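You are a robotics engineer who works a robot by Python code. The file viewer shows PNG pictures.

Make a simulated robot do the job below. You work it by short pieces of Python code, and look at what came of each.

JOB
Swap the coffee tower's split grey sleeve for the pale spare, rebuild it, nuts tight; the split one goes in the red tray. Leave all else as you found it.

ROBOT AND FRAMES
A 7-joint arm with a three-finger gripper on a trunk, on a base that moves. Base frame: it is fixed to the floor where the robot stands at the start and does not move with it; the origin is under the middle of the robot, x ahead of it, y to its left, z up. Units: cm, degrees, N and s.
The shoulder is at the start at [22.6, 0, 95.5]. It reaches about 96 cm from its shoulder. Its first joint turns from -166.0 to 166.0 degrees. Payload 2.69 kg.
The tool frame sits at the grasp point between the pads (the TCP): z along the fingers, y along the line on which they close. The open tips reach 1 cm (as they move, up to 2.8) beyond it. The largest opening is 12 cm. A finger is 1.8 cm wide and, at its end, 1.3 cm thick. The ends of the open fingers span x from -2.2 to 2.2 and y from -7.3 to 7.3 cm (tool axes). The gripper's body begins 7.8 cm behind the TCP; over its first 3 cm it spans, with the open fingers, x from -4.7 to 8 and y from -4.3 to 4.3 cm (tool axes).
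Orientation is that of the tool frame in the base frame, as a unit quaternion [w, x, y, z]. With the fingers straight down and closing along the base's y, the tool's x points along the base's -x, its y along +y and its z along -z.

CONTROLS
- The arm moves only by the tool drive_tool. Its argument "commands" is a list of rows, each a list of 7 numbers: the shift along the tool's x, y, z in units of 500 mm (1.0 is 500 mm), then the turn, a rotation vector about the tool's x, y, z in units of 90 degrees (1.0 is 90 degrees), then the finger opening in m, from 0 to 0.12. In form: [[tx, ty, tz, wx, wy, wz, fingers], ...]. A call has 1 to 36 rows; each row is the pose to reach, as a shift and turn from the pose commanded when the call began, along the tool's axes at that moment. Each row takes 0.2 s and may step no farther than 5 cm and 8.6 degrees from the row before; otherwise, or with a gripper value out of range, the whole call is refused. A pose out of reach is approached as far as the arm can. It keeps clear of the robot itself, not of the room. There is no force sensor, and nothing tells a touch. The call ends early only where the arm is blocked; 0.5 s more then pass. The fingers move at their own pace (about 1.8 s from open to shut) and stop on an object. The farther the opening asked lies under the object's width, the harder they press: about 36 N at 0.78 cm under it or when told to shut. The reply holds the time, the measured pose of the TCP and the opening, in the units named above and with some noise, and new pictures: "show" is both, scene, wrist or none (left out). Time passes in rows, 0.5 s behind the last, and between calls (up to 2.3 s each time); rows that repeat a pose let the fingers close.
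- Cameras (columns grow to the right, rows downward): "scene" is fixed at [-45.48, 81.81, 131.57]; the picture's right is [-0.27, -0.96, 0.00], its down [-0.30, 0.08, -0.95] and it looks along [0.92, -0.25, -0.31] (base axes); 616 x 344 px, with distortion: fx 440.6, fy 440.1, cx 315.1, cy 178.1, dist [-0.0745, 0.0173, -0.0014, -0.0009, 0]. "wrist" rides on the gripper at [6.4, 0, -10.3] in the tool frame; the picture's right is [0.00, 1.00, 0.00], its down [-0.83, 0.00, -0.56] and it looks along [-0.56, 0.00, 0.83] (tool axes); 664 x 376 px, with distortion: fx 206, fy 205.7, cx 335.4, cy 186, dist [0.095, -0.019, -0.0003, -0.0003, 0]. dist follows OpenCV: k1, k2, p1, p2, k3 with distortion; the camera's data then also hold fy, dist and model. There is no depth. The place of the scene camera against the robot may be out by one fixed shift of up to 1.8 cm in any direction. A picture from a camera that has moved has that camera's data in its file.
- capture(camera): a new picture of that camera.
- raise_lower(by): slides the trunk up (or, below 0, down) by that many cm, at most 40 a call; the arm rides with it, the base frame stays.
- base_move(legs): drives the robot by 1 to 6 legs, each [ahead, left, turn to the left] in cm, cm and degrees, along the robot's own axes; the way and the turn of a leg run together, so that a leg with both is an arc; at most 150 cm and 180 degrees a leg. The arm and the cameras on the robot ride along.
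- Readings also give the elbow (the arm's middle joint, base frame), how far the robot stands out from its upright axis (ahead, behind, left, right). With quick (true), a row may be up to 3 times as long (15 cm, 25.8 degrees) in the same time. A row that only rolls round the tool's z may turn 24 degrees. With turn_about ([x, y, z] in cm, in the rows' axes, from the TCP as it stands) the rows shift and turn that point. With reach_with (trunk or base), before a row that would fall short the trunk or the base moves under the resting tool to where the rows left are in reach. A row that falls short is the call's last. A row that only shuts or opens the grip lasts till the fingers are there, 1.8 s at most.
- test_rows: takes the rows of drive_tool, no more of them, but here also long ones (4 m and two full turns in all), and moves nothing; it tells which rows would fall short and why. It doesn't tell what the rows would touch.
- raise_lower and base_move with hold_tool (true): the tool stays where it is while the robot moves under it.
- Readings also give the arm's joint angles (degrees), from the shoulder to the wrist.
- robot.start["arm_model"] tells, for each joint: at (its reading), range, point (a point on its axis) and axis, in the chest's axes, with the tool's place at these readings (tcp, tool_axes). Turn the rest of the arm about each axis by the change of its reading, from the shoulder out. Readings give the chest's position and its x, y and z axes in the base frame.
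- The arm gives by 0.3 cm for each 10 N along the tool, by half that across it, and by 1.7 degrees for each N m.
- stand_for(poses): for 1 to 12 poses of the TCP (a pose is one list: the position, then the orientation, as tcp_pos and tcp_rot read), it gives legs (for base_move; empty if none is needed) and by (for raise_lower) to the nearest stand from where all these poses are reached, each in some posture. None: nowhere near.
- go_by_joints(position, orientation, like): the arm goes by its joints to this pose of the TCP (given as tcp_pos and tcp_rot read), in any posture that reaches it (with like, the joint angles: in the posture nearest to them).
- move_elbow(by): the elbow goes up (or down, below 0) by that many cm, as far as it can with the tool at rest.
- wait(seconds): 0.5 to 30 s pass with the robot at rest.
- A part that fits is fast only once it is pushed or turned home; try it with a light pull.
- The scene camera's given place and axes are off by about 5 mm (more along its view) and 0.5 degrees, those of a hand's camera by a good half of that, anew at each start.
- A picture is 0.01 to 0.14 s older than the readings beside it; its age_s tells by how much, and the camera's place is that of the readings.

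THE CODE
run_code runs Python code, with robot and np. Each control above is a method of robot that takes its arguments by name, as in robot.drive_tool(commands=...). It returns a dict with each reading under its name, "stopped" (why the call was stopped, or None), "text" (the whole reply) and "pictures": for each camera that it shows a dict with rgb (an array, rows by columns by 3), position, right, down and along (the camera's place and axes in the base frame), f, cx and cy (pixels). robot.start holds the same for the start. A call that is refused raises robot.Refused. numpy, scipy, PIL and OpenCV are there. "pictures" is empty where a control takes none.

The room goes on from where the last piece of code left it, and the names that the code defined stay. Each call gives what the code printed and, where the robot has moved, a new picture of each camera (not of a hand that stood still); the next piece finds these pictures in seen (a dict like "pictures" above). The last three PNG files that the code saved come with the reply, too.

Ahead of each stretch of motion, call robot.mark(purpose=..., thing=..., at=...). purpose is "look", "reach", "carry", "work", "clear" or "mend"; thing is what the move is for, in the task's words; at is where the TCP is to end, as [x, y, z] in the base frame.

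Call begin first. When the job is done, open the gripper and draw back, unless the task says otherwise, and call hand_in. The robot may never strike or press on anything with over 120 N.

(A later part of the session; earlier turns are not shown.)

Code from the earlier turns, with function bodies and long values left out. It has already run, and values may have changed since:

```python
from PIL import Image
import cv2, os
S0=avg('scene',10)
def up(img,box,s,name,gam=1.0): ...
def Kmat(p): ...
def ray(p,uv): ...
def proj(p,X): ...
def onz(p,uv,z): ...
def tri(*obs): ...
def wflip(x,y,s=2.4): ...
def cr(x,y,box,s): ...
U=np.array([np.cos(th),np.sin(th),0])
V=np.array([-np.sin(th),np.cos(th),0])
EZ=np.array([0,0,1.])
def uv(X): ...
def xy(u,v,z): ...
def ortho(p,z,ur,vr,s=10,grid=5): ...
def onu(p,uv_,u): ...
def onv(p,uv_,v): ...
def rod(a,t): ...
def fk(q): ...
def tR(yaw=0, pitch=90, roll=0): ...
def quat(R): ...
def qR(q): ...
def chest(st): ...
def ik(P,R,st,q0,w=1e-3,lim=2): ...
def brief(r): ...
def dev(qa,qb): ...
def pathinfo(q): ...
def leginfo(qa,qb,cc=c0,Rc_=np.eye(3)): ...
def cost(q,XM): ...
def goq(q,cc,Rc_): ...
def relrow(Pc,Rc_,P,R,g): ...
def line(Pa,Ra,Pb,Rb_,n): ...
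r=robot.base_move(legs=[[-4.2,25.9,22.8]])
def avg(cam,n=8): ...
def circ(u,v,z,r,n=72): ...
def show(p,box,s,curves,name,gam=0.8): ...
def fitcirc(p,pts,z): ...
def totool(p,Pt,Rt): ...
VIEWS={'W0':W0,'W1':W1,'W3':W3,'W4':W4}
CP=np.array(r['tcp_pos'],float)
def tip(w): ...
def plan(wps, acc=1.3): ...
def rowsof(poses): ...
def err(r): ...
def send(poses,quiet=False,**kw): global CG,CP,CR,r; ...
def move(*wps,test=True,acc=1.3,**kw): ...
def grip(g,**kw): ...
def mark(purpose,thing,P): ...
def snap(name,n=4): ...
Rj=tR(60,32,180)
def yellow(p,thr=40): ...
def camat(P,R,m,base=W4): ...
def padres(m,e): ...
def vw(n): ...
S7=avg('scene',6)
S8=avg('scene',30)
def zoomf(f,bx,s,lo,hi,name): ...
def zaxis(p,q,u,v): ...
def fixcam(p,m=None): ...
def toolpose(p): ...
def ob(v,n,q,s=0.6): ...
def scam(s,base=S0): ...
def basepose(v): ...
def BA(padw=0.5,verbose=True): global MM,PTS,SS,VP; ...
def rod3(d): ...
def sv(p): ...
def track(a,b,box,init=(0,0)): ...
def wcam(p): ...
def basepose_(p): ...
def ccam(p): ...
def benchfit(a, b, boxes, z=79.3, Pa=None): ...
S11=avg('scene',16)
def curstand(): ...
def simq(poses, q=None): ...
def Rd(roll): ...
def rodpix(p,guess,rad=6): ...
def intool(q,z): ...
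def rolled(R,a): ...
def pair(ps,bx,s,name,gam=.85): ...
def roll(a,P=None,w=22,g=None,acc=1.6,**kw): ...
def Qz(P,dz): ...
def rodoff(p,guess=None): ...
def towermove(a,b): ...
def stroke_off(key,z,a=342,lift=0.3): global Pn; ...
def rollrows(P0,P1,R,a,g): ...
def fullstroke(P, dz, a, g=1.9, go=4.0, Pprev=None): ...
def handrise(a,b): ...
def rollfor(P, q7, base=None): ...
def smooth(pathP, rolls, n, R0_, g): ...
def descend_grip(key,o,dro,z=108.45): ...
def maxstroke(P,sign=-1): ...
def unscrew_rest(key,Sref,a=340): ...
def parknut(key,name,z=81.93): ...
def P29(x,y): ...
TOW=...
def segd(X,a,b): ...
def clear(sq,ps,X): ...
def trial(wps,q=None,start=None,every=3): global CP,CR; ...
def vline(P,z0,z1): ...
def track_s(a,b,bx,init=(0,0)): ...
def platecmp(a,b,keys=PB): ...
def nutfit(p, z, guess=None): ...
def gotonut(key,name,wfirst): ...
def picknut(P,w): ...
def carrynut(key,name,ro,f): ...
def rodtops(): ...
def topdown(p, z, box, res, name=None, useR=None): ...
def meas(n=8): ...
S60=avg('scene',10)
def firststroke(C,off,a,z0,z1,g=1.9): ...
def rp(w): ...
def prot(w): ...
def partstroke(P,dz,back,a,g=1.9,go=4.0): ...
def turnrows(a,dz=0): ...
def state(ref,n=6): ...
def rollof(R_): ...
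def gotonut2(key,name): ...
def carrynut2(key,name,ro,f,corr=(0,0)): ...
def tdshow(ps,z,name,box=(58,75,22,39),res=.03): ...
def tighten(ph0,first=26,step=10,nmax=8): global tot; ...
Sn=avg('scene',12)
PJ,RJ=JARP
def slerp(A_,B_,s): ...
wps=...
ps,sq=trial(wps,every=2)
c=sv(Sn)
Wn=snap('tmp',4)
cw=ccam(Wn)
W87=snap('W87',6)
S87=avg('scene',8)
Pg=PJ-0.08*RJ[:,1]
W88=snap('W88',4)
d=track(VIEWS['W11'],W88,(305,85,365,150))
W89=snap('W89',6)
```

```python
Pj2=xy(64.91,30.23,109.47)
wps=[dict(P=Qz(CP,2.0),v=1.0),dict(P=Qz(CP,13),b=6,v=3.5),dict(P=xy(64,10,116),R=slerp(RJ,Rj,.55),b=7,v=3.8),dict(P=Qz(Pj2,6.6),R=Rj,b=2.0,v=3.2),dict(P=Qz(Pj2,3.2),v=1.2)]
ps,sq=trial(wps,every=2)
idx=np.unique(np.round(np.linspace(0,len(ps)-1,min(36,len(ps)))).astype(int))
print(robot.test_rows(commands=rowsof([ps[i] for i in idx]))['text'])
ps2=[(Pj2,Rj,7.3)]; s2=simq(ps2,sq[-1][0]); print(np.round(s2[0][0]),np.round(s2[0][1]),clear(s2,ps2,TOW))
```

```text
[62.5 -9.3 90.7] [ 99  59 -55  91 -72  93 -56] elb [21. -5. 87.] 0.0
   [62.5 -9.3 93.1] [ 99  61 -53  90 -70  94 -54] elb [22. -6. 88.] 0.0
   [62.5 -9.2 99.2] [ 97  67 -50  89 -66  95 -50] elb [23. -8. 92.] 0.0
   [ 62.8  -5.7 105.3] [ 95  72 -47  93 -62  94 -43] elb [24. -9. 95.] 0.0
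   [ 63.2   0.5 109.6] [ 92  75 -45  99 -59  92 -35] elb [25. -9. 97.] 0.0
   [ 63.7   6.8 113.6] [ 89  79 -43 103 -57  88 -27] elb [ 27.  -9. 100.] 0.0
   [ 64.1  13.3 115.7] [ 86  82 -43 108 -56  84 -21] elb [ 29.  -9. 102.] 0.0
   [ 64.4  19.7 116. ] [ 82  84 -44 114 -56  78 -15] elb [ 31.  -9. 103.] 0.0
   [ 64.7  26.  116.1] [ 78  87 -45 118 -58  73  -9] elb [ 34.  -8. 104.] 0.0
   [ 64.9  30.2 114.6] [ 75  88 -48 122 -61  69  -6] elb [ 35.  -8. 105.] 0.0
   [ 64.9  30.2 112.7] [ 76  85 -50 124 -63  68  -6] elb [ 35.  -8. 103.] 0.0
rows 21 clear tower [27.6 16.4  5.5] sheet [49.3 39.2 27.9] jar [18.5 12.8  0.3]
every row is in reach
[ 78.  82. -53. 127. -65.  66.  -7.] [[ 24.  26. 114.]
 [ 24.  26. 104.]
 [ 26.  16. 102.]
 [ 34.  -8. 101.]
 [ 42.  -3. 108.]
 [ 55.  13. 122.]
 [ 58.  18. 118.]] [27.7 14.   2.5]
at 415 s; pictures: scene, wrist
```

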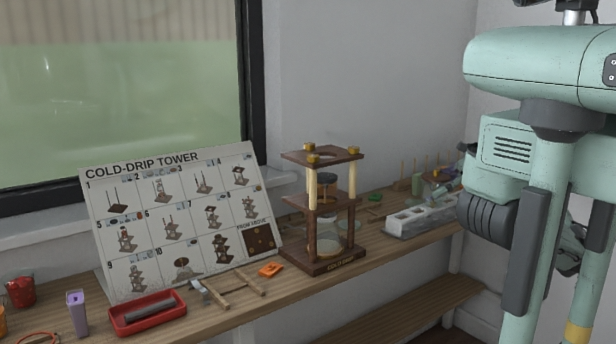

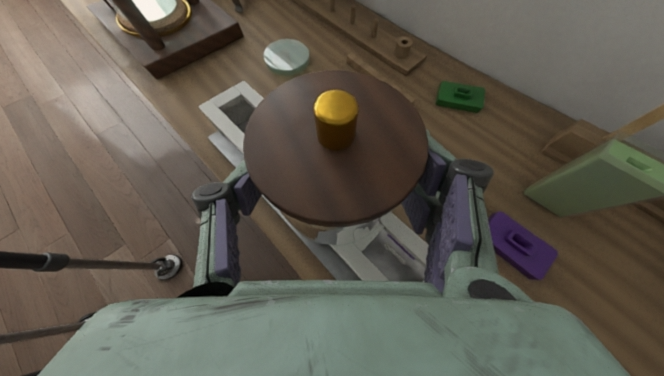

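```python
wps[-2]=dict(P=Qz(Pj2,6.8),R=Rj,b=1.5,v=3.2); wps[-1]=dict(P=Qz(Pj2,5.0),v=1.2)
mark('carry','water jar, into the top plate',Pj2)
move(*wps)
W90=snap('W90',6); S90=avg('scene',12)
for k in ('W6','W7'): print(k,track(VIEWS[k],W90,(305,85,365,150)))
pair([W90,VIEWS['W7']],(180,40,500,300),2,'a.png',.8)
pair([S90,S8],(285,85,375,175),7,'b.png',.8)
print('jar shift px vs S8',track(S8,S90,(303,97,348,122)),'tower shift vs S8',towermove(S8,S90), 'plate', track(S8,S90,(278,148,305,168)))
```

```text
t419.3 n20 at [ 64.91  30.23 114.47] dp [ 0.02  0.01 -0.17] dr [-0.1   0.04 -0.31] g 8.52 q [ 76  88 -48 122 -61  68  -6] elb [ 35.  -8. 104.] trunk 0.0
W6 (array([ 0.39, -0.3 ], dtype=float32), 0.999)
W7 (array([ 0.4 , -0.25], dtype=float32), 0.999)
jar shift px vs S8 (array([ 0.47, -0.72], dtype=float32), 0.985) tower shift vs S8 [ 0.09 -0.24] plate (array([ 0.1 , -0.18], dtype=float32), 0.993)
at 419 s; pictures: scene, wrist, a.png, b.png
```

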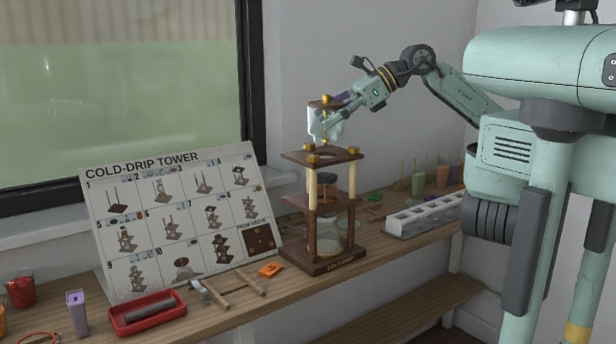

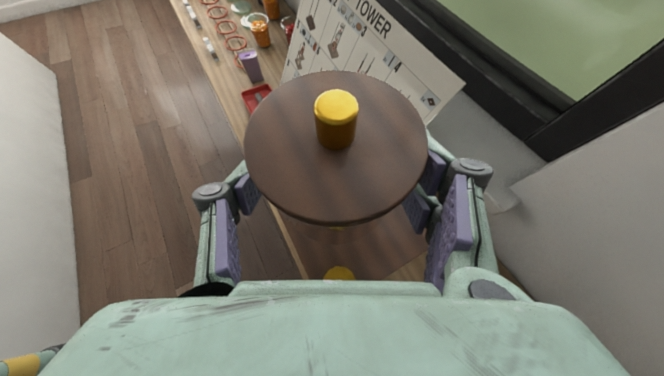

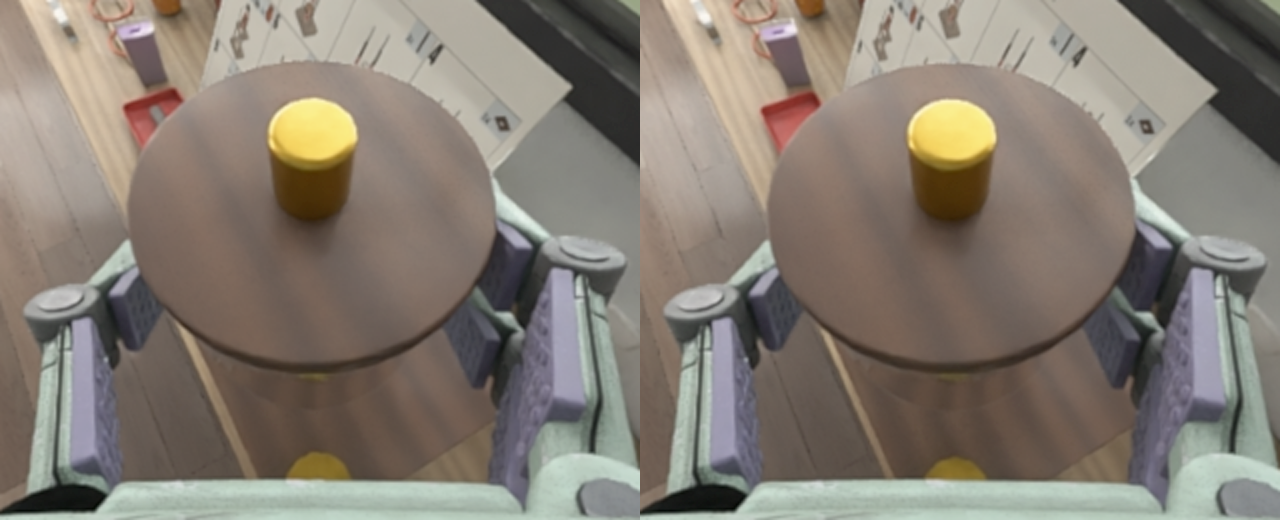

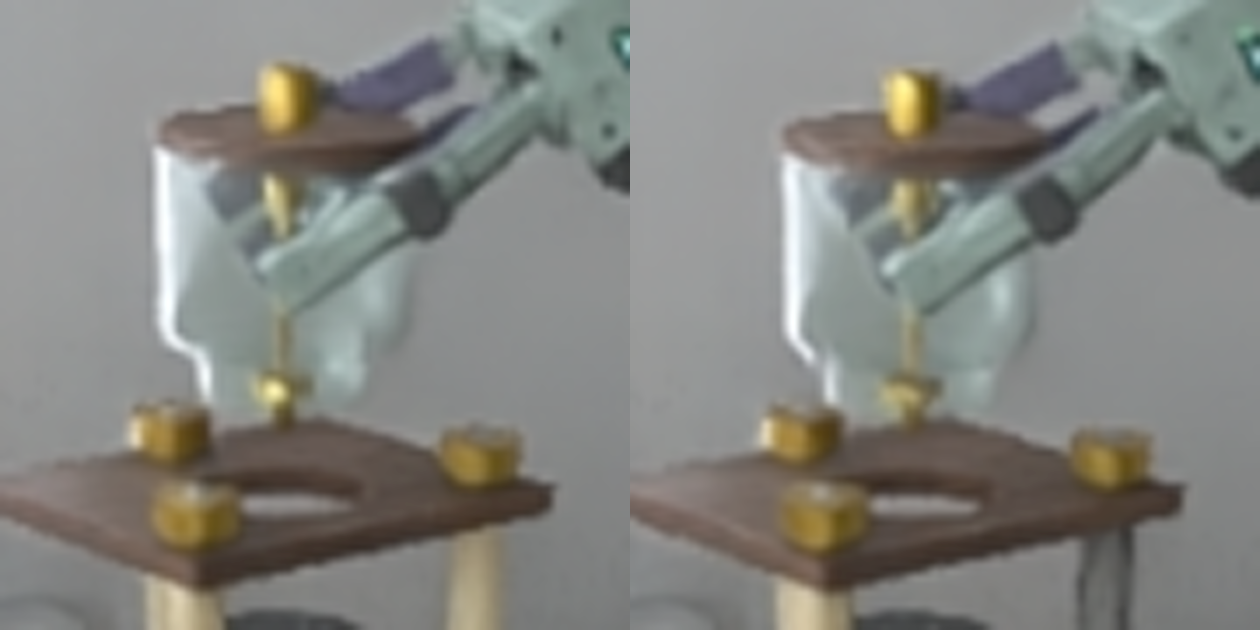

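```python
Pj2=xy(64.94,30.23,109.47)
move(dict(P=Qz(Pj2,1.2),v=0.7),test=False)
W91=snap('W91',4); d=track(W90,W91,(305,85,365,150)); print('in hand',d)
if np.abs(d[0]).max()<1.5 and err(r)[0][2]<0.25:
    move(dict(P=Qz(Pj2,-0.1),v=0.35),test=False)
W92=snap('W92',6); S92=avg('scene',12)
print('in hand',track(W90,W92,(305,85,365,150)))
pair([W92,VIEWS['W6']],(180,40,500,300),2,'a.png',.8)
pair([S92,S7],(285,95,375,185),7,'b.png',.8)
print('jar shift px vs S7',track(S7,S92,(303,115,348,140)),'tower',towermove(S60,S92))
```

```text
t420.7 n6 at [ 64.94  30.23 110.67] dp [ 0.12  0.15 -0.02] dr [-0.1   0.04 -0.31] g 8.52 q [ 77  84 -52 126 -64  67  -7] elb [ 35.  -8. 102.] trunk 0.0
in hand (array([-0.  , -0.02], dtype=float32), 1.0)
t421.7 n4 at [ 64.94  30.23 109.37] dp [0.2  0.06 0.09] dr [-0.04  0.   -0.13] g 8.52 q [ 78  82 -53 127 -66  66  -7] elb [ 35.  -8. 101.] trunk 0.0
in hand (array([ 0.04, -0.07], dtype=float32), 1.0)
jar shift px vs S7 (array([-0.05, -0.37], dtype=float32), 0.987) tower [-0.03 -0.01]
at 422 s; pictures: scene, wrist, a.png, b.png
```

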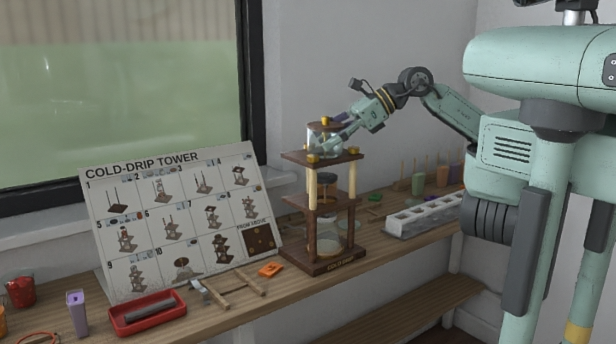

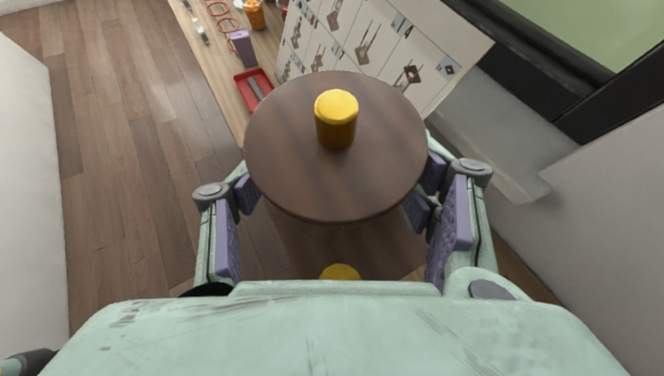

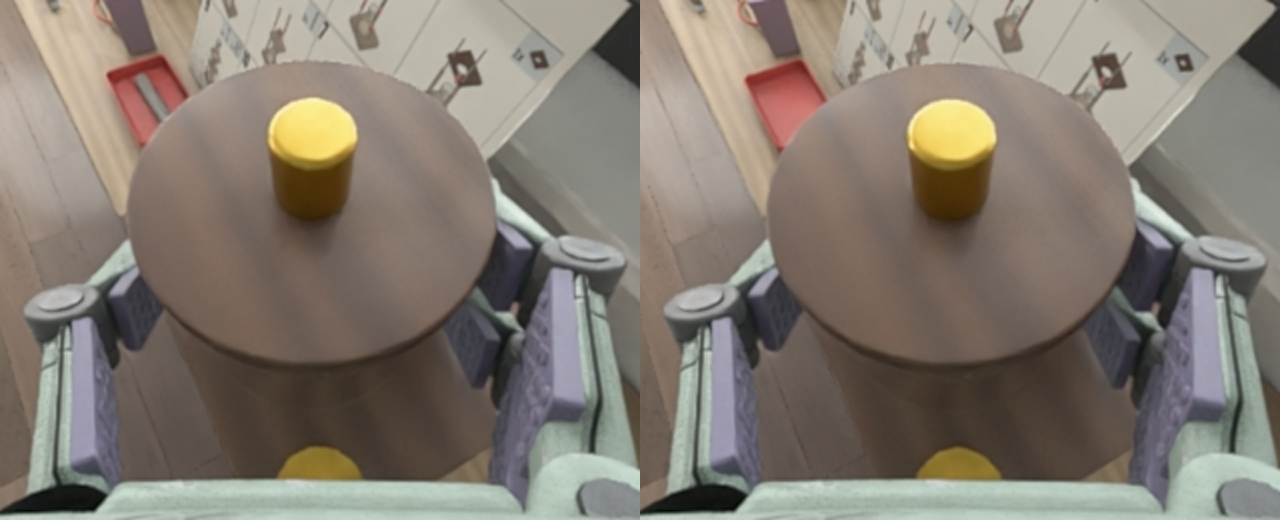

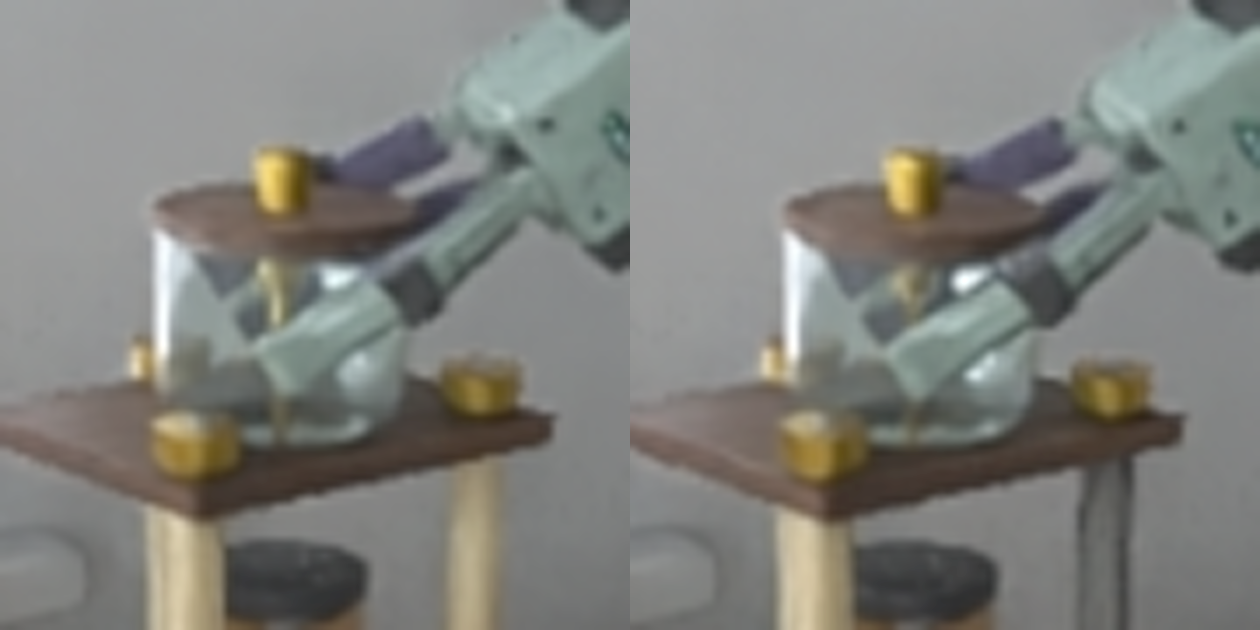

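```python
mark('work','press the water jar home',Qz(Pj2,-0.35))
move(dict(P=Qz(Pj2,-0.35),v=0.15),test=False)
W93=snap('W93',6); S93=avg('scene',14)
print('in hand',track(W90,W93,(305,85,365,150)))
print('lid vs S92',track(S92,S93,(305,113,334,134)),'lid vs S7',track(S7,S93,(305,113,334,134)),'lid vs S0',track(S0,S93,(305,113,330,134)),'plate vs S7',track(S7,S93,(278,148,303,168)),'tower',towermove(S60,S93))
```

```text
t422.3 n2 at [ 64.94  30.23 109.12] dp [0.18 0.05 0.33] dr [ 0.13 -0.15 -0.35] g 8.52 q [ 78  82 -54 127 -66  66  -7] elb [ 34.  -8. 101.] trunk 0.0
in hand (array([ 0.17, -0.75], dtype=float32), 0.999)
lid vs S92 (array([-0.02,  0.29], dtype=float32), 0.995) lid vs S7 (array([-0.08, -0.23], dtype=float32), 0.996) lid vs S0 (array([-0.16, -0.2 ], dtype=float32), 0.986) plate vs S7 (array([ 0.04, -0.24], dtype=float32), 0.992) tower [-0.02 -0.01]
at 422 s; pictures: scene, wrist
```

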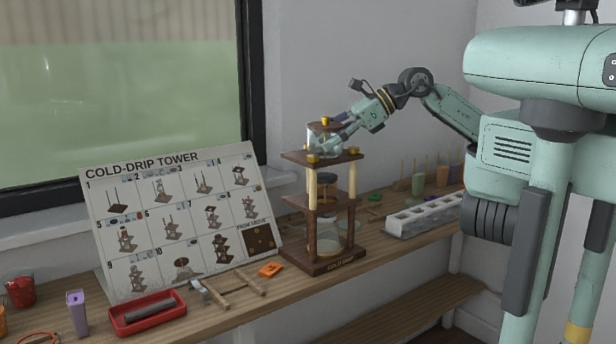

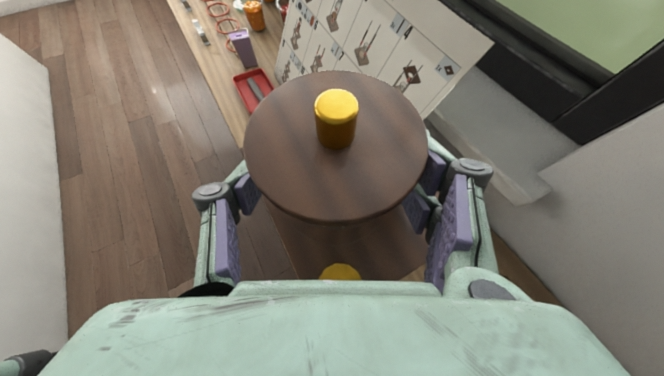

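```python
P0=Qz(Pj2,-0.03); zt=Rj[:,2]; Pend=P0-15*zt+2*EZ
mark('clear','water jar',Pend)
send([(P0,Rj,7.3),(P0,Rj,10.0)])
move(dict(P=P0-6*zt,v=1.8,b=2),dict(P=Pend,v=3.2))
W94=snap('W94',8); S94=avg('scene',16)
print('lid vs S0',track(S0,S94,(305,113,345,134)),'tower vs S0',towermove(S0,S94),'vs S60',towermove(S60,S94))
pair([S0,S94],(262,100,392,285),5,'a.png',.8)
up(W94['rgb'],(150,0,520,290),3,'b.png',.8)
Image.fromarray(np.vstack([cv2.resize(p['rgb'][130:344,0:500],None,fx=2.6,fy=2.6,interpolation=cv2.INTER_CUBIC) for p in (S0,S94)])).save('c.png')
```

```text
t423.2 n2 at [ 64.94  30.23 109.44] dp [ 0.2 -0.   0. ] dr [ 0.09 -0.12  0.3 ] g 10.04 q [ 78  82 -53 126 -65  66  -8] elb [ 34.  -8. 101.] trunk 0.0
t425.4 n9 at [ 58.58  19.21 119.39] dp [ 0.11  0.09 -0.05] dr [ 0.09 -0.12  0.3 ] g 10.04 q [ 86  85 -38 114 -48  83 -15] elb [ 29.  -9. 104.] trunk 0.0
lid vs S0 (array([-0.15, -0.39], dtype=float32), 0.992) tower vs S0 [ 0.08 -0.23] vs S60 [-0.01  0.01]
at 425 s; pictures: scene, wrist, a.png, b.png, c.png
```

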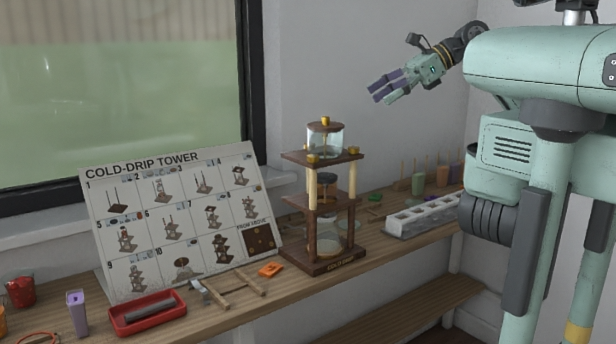

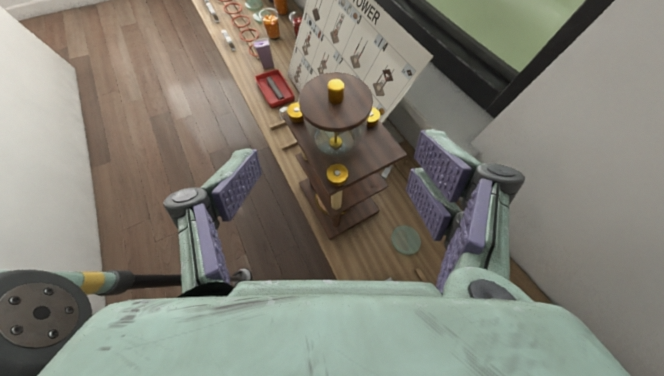

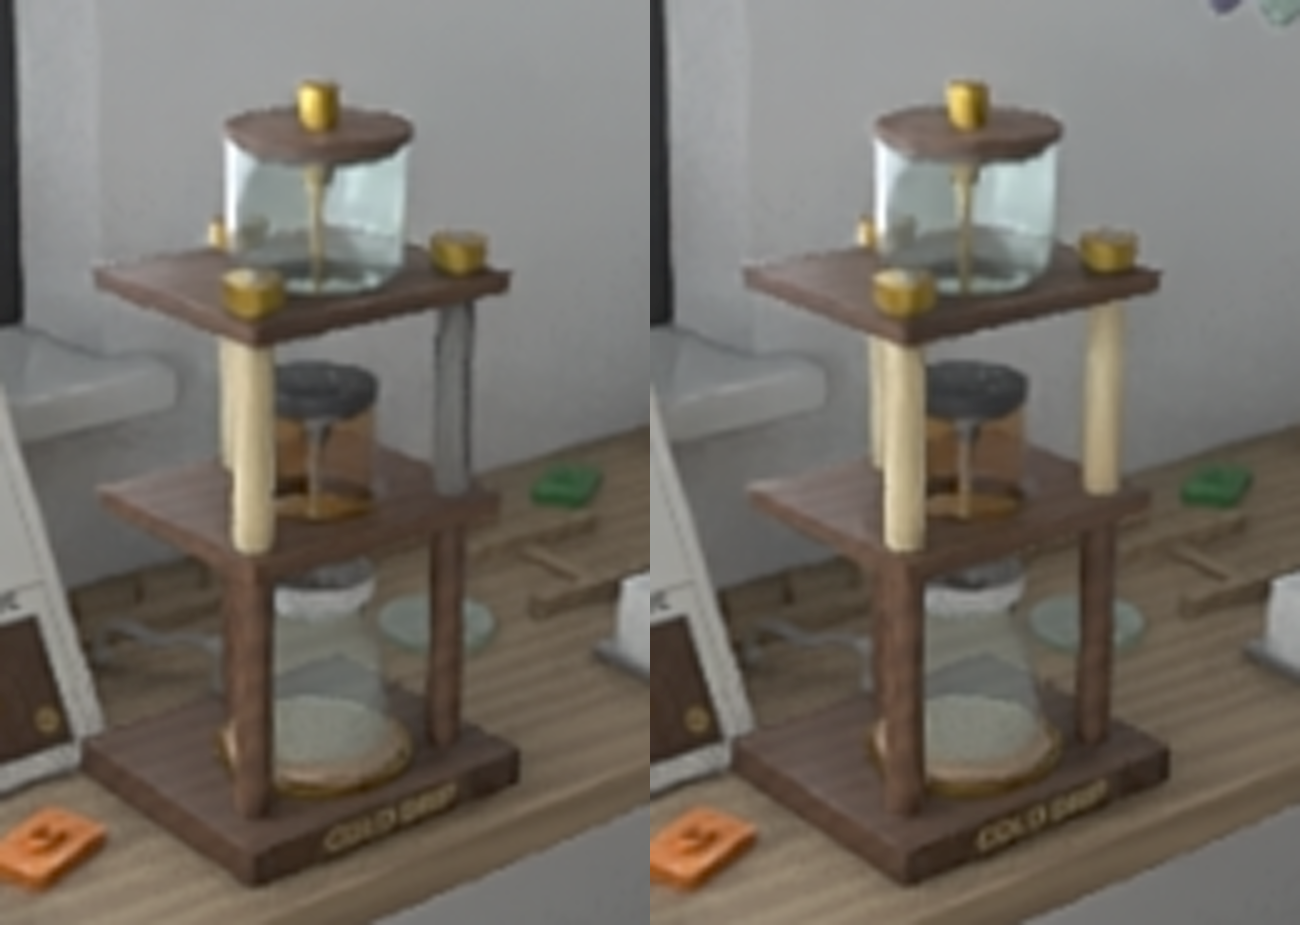

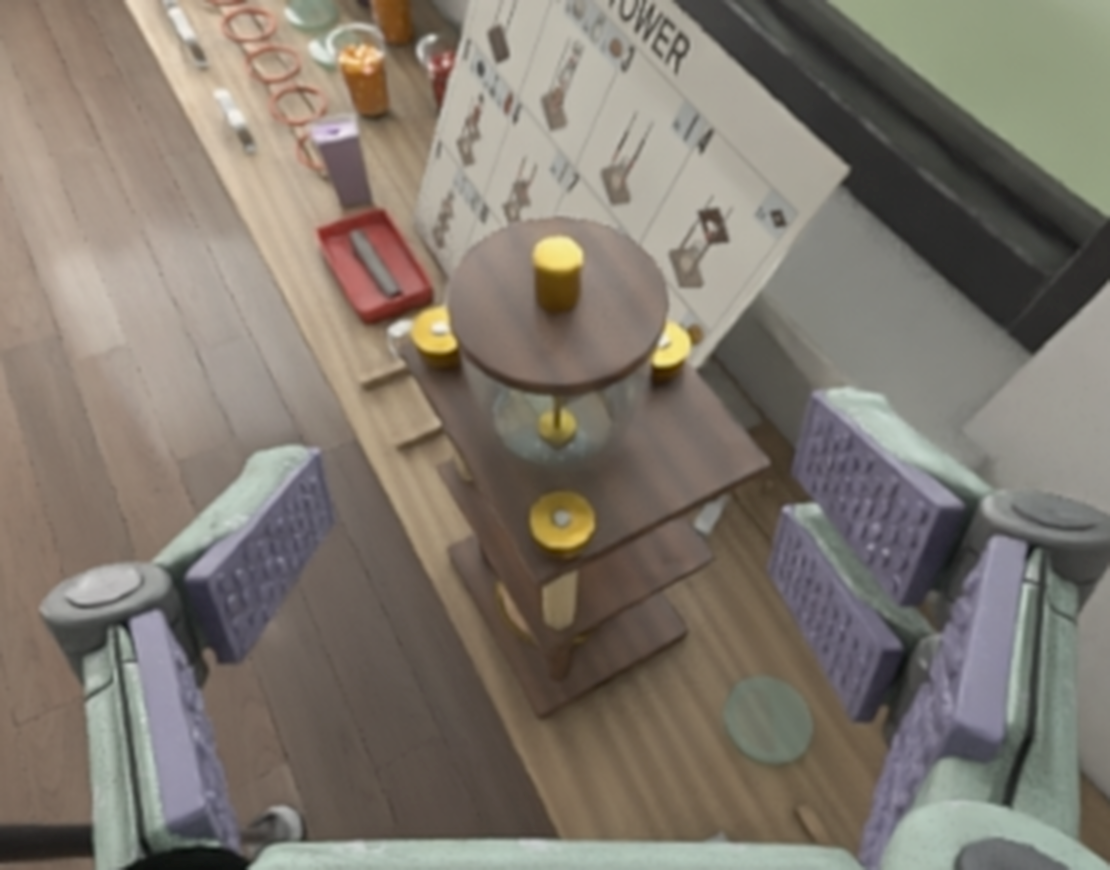

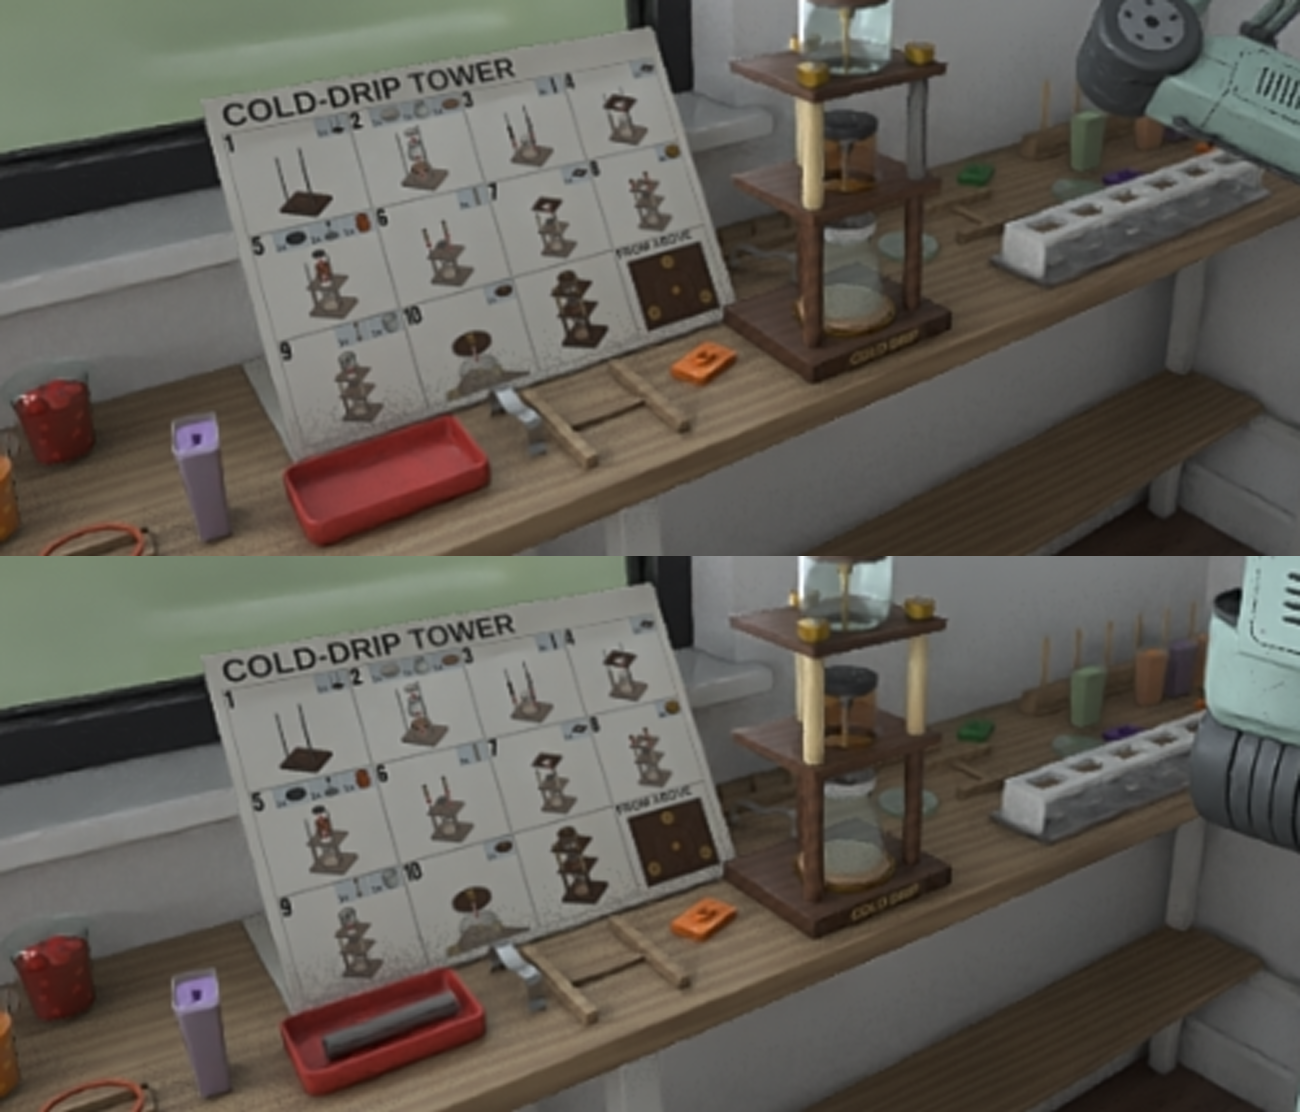

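```python
names=[k for k in globals() if k[0]=='S' and k[1:].isdigit()]
for k in names:
    p=globals()[k]
    if 'f32' not in p: continue
    try: print(k,np.round(track(S0,p,(104,305,118,336))[0],1),end='; ')
    except Exception as e: print(k,'-',end='; ')
print()
c=sv(S94)
def redmask(p):
    f=cv2.resize(p['f32'][280:344,95:200],None,fx=6,fy=6,interpolation=cv2.INTER_CUBIC); m=(f[...,0]>1.9*f[...,1])&(f[...,0]>50)
    yy,xx=np.nonzero(m); px=np.c_[(xx+.5)/6-.5+95,(yy+.5)/6-.5+280]
    h=cv2.convexHull(px.astype(np.float32))[:,0]; X=np.array([uv(onz(c,q.astype(float),80.0))[:2] for q in h],np.float32)
    return cv2.minAreaRect(X)
print(redmask(S0)); print(redmask(S94))
A_=cv2.GaussianBlur(S0['f32'],(0,0),.8); B_=cv2.GaussianBlur(S94['f32'],(0,0),.8); B_*=np.median(A_[200:340,:300])/np.median(B_[200:340,:300])
D=np.clip(np.abs(A_-B_).max(2)*4,0,255).astype(np.uint8)
Image.fromarray(cv2.resize(D,None,fx=2,fy=2)).save('a.png')
pair([S0,S94],(90,270,210,344),5,'b.png',.8)
```

```text
S0 [0. 0.]; S4 [-0. -0.]; S5 [-0.  0.]; S6 [-0.  0.]; S7 [-0.  0.]; S8 [-0.  0.]; S9 [ 0. -0.]; S10 [ 0. -0.]; S11 [ 0. -0.]; S12 [ 0. -0.]; S13 [ 0. -0.]; S14 [-0. -0.]; S15 [-0. -0.]; S16 [-0. -0.]; S17 [-0.  0.]; S19 [-0. -0.]; S20 [-0. -0.]; S21 [ 0. -0.]; S22 [ 0. -0.]; S23 [0. 0.]; S30 [ 0. -0.]; S31 [ 0. -0.]; S32 [ 0. -0.]; S33 [ 0. -0.]; S34 [ 0. -0.]; S35 [ 0. -0.]; S36 [-0. -0.]; S37 [ 0. -0.]; S38 [ 0. -0.]; S39 [ 0. -0.]; S40 [-0.  -0.1]; S41 [-0.1  0.1]; S42 [-1.1 -1.4]; S43 [-0.9 -1.4]; S47 [-1.  -1.4]; S48 [-0.9 -1.4]; S49 [-0.9 -1.4]; S54 [-1.  -1.4]; S55 [-0.9 -1.4]; S56 [-1.  -1.4]; S57 [-1.  -1.4]; S58 [-0.9 -1.4]; S59 [-0.9 -1.4]; S60 [-1.  -1.4]; S61 [-0.9 -1.4]; S62 [-1.  -1.4]; S63 [-0.9 -1.4]; S64 [-1.  -1.4]; S65 [-0.9 -1.4]; S66 [-0.9 -1.4]; S67 [-0.9 -1.4]; S68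 [-1.  -1.4]; S69 [-1.  -1.4]; S70 [-1.  -1.4]; S71 [-1.  -1.4]; S72 [-1.  -1.4]; S73 [-1.  -1.4]; S74 [-0.9 -1.4]; S78 [-1.  -1.4]; S80 [-0.9 -1.4]; S81 [-1.  -1.4]; S82 [-1.  -1.4]; S86 [-1.  -1.4]; S87 [-1.  -1.4]; S89 [-1.  -1.4]; S90 [-1.  -1.4]; S92 [-1.  -1.4]; S93 [-1.  -1.4]; S94 [-1.  -1.4]; 
((67.02406311035156, 74.20568084716797), (14.030076026916504, 11.605110168457031), 89.25714874267578)
((67.66455078125, 74.20323944091797), (13.973143577575684, 11.370316505432129), 88.79853057861328)
at 425 s; pictures: a.png, b.png
```

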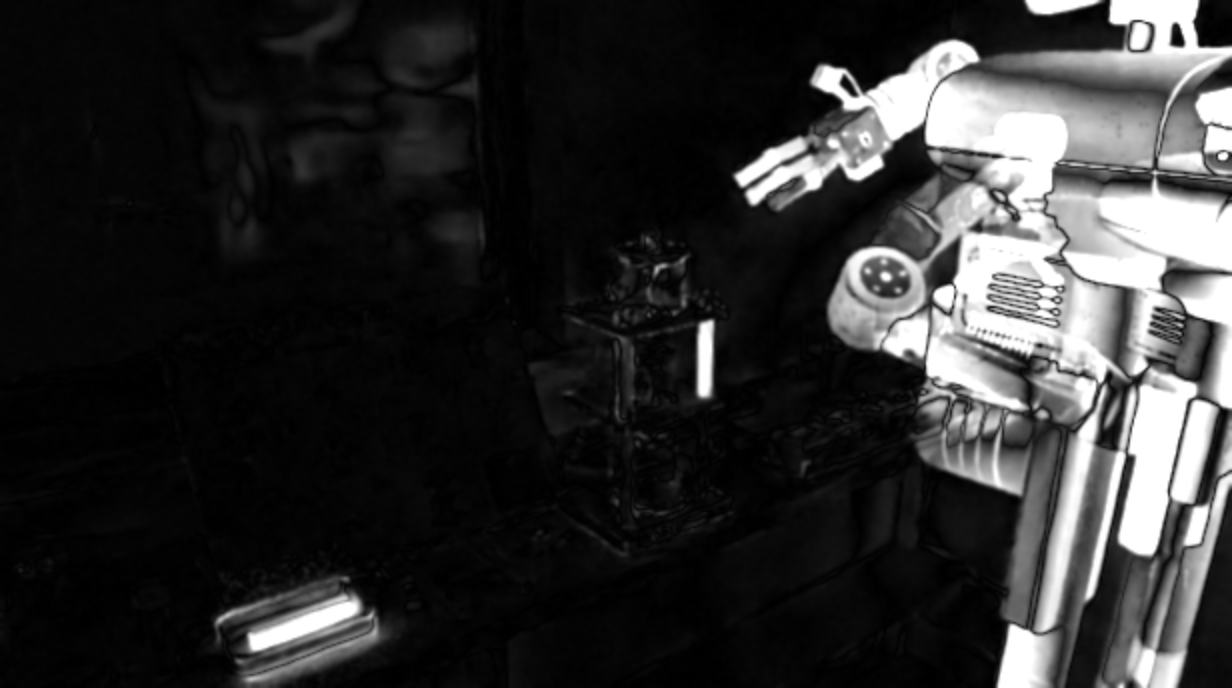

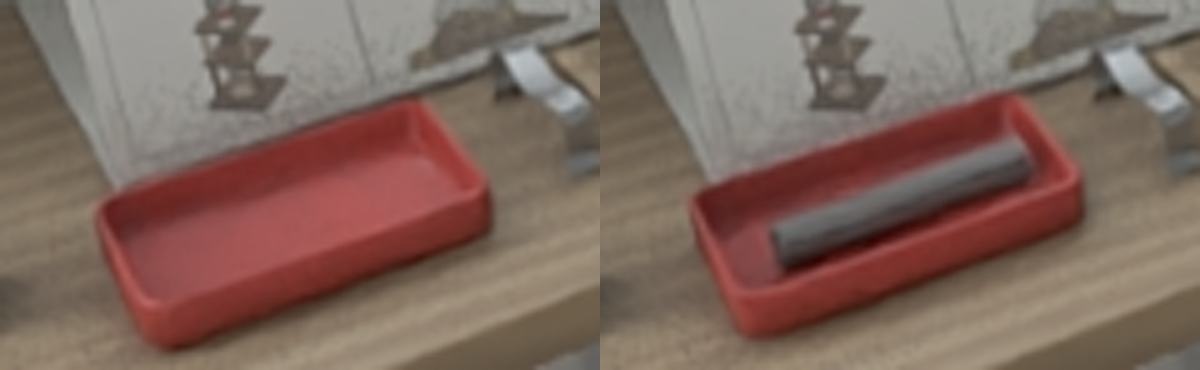

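Request:
hand_in()

```text
Handed in.
```

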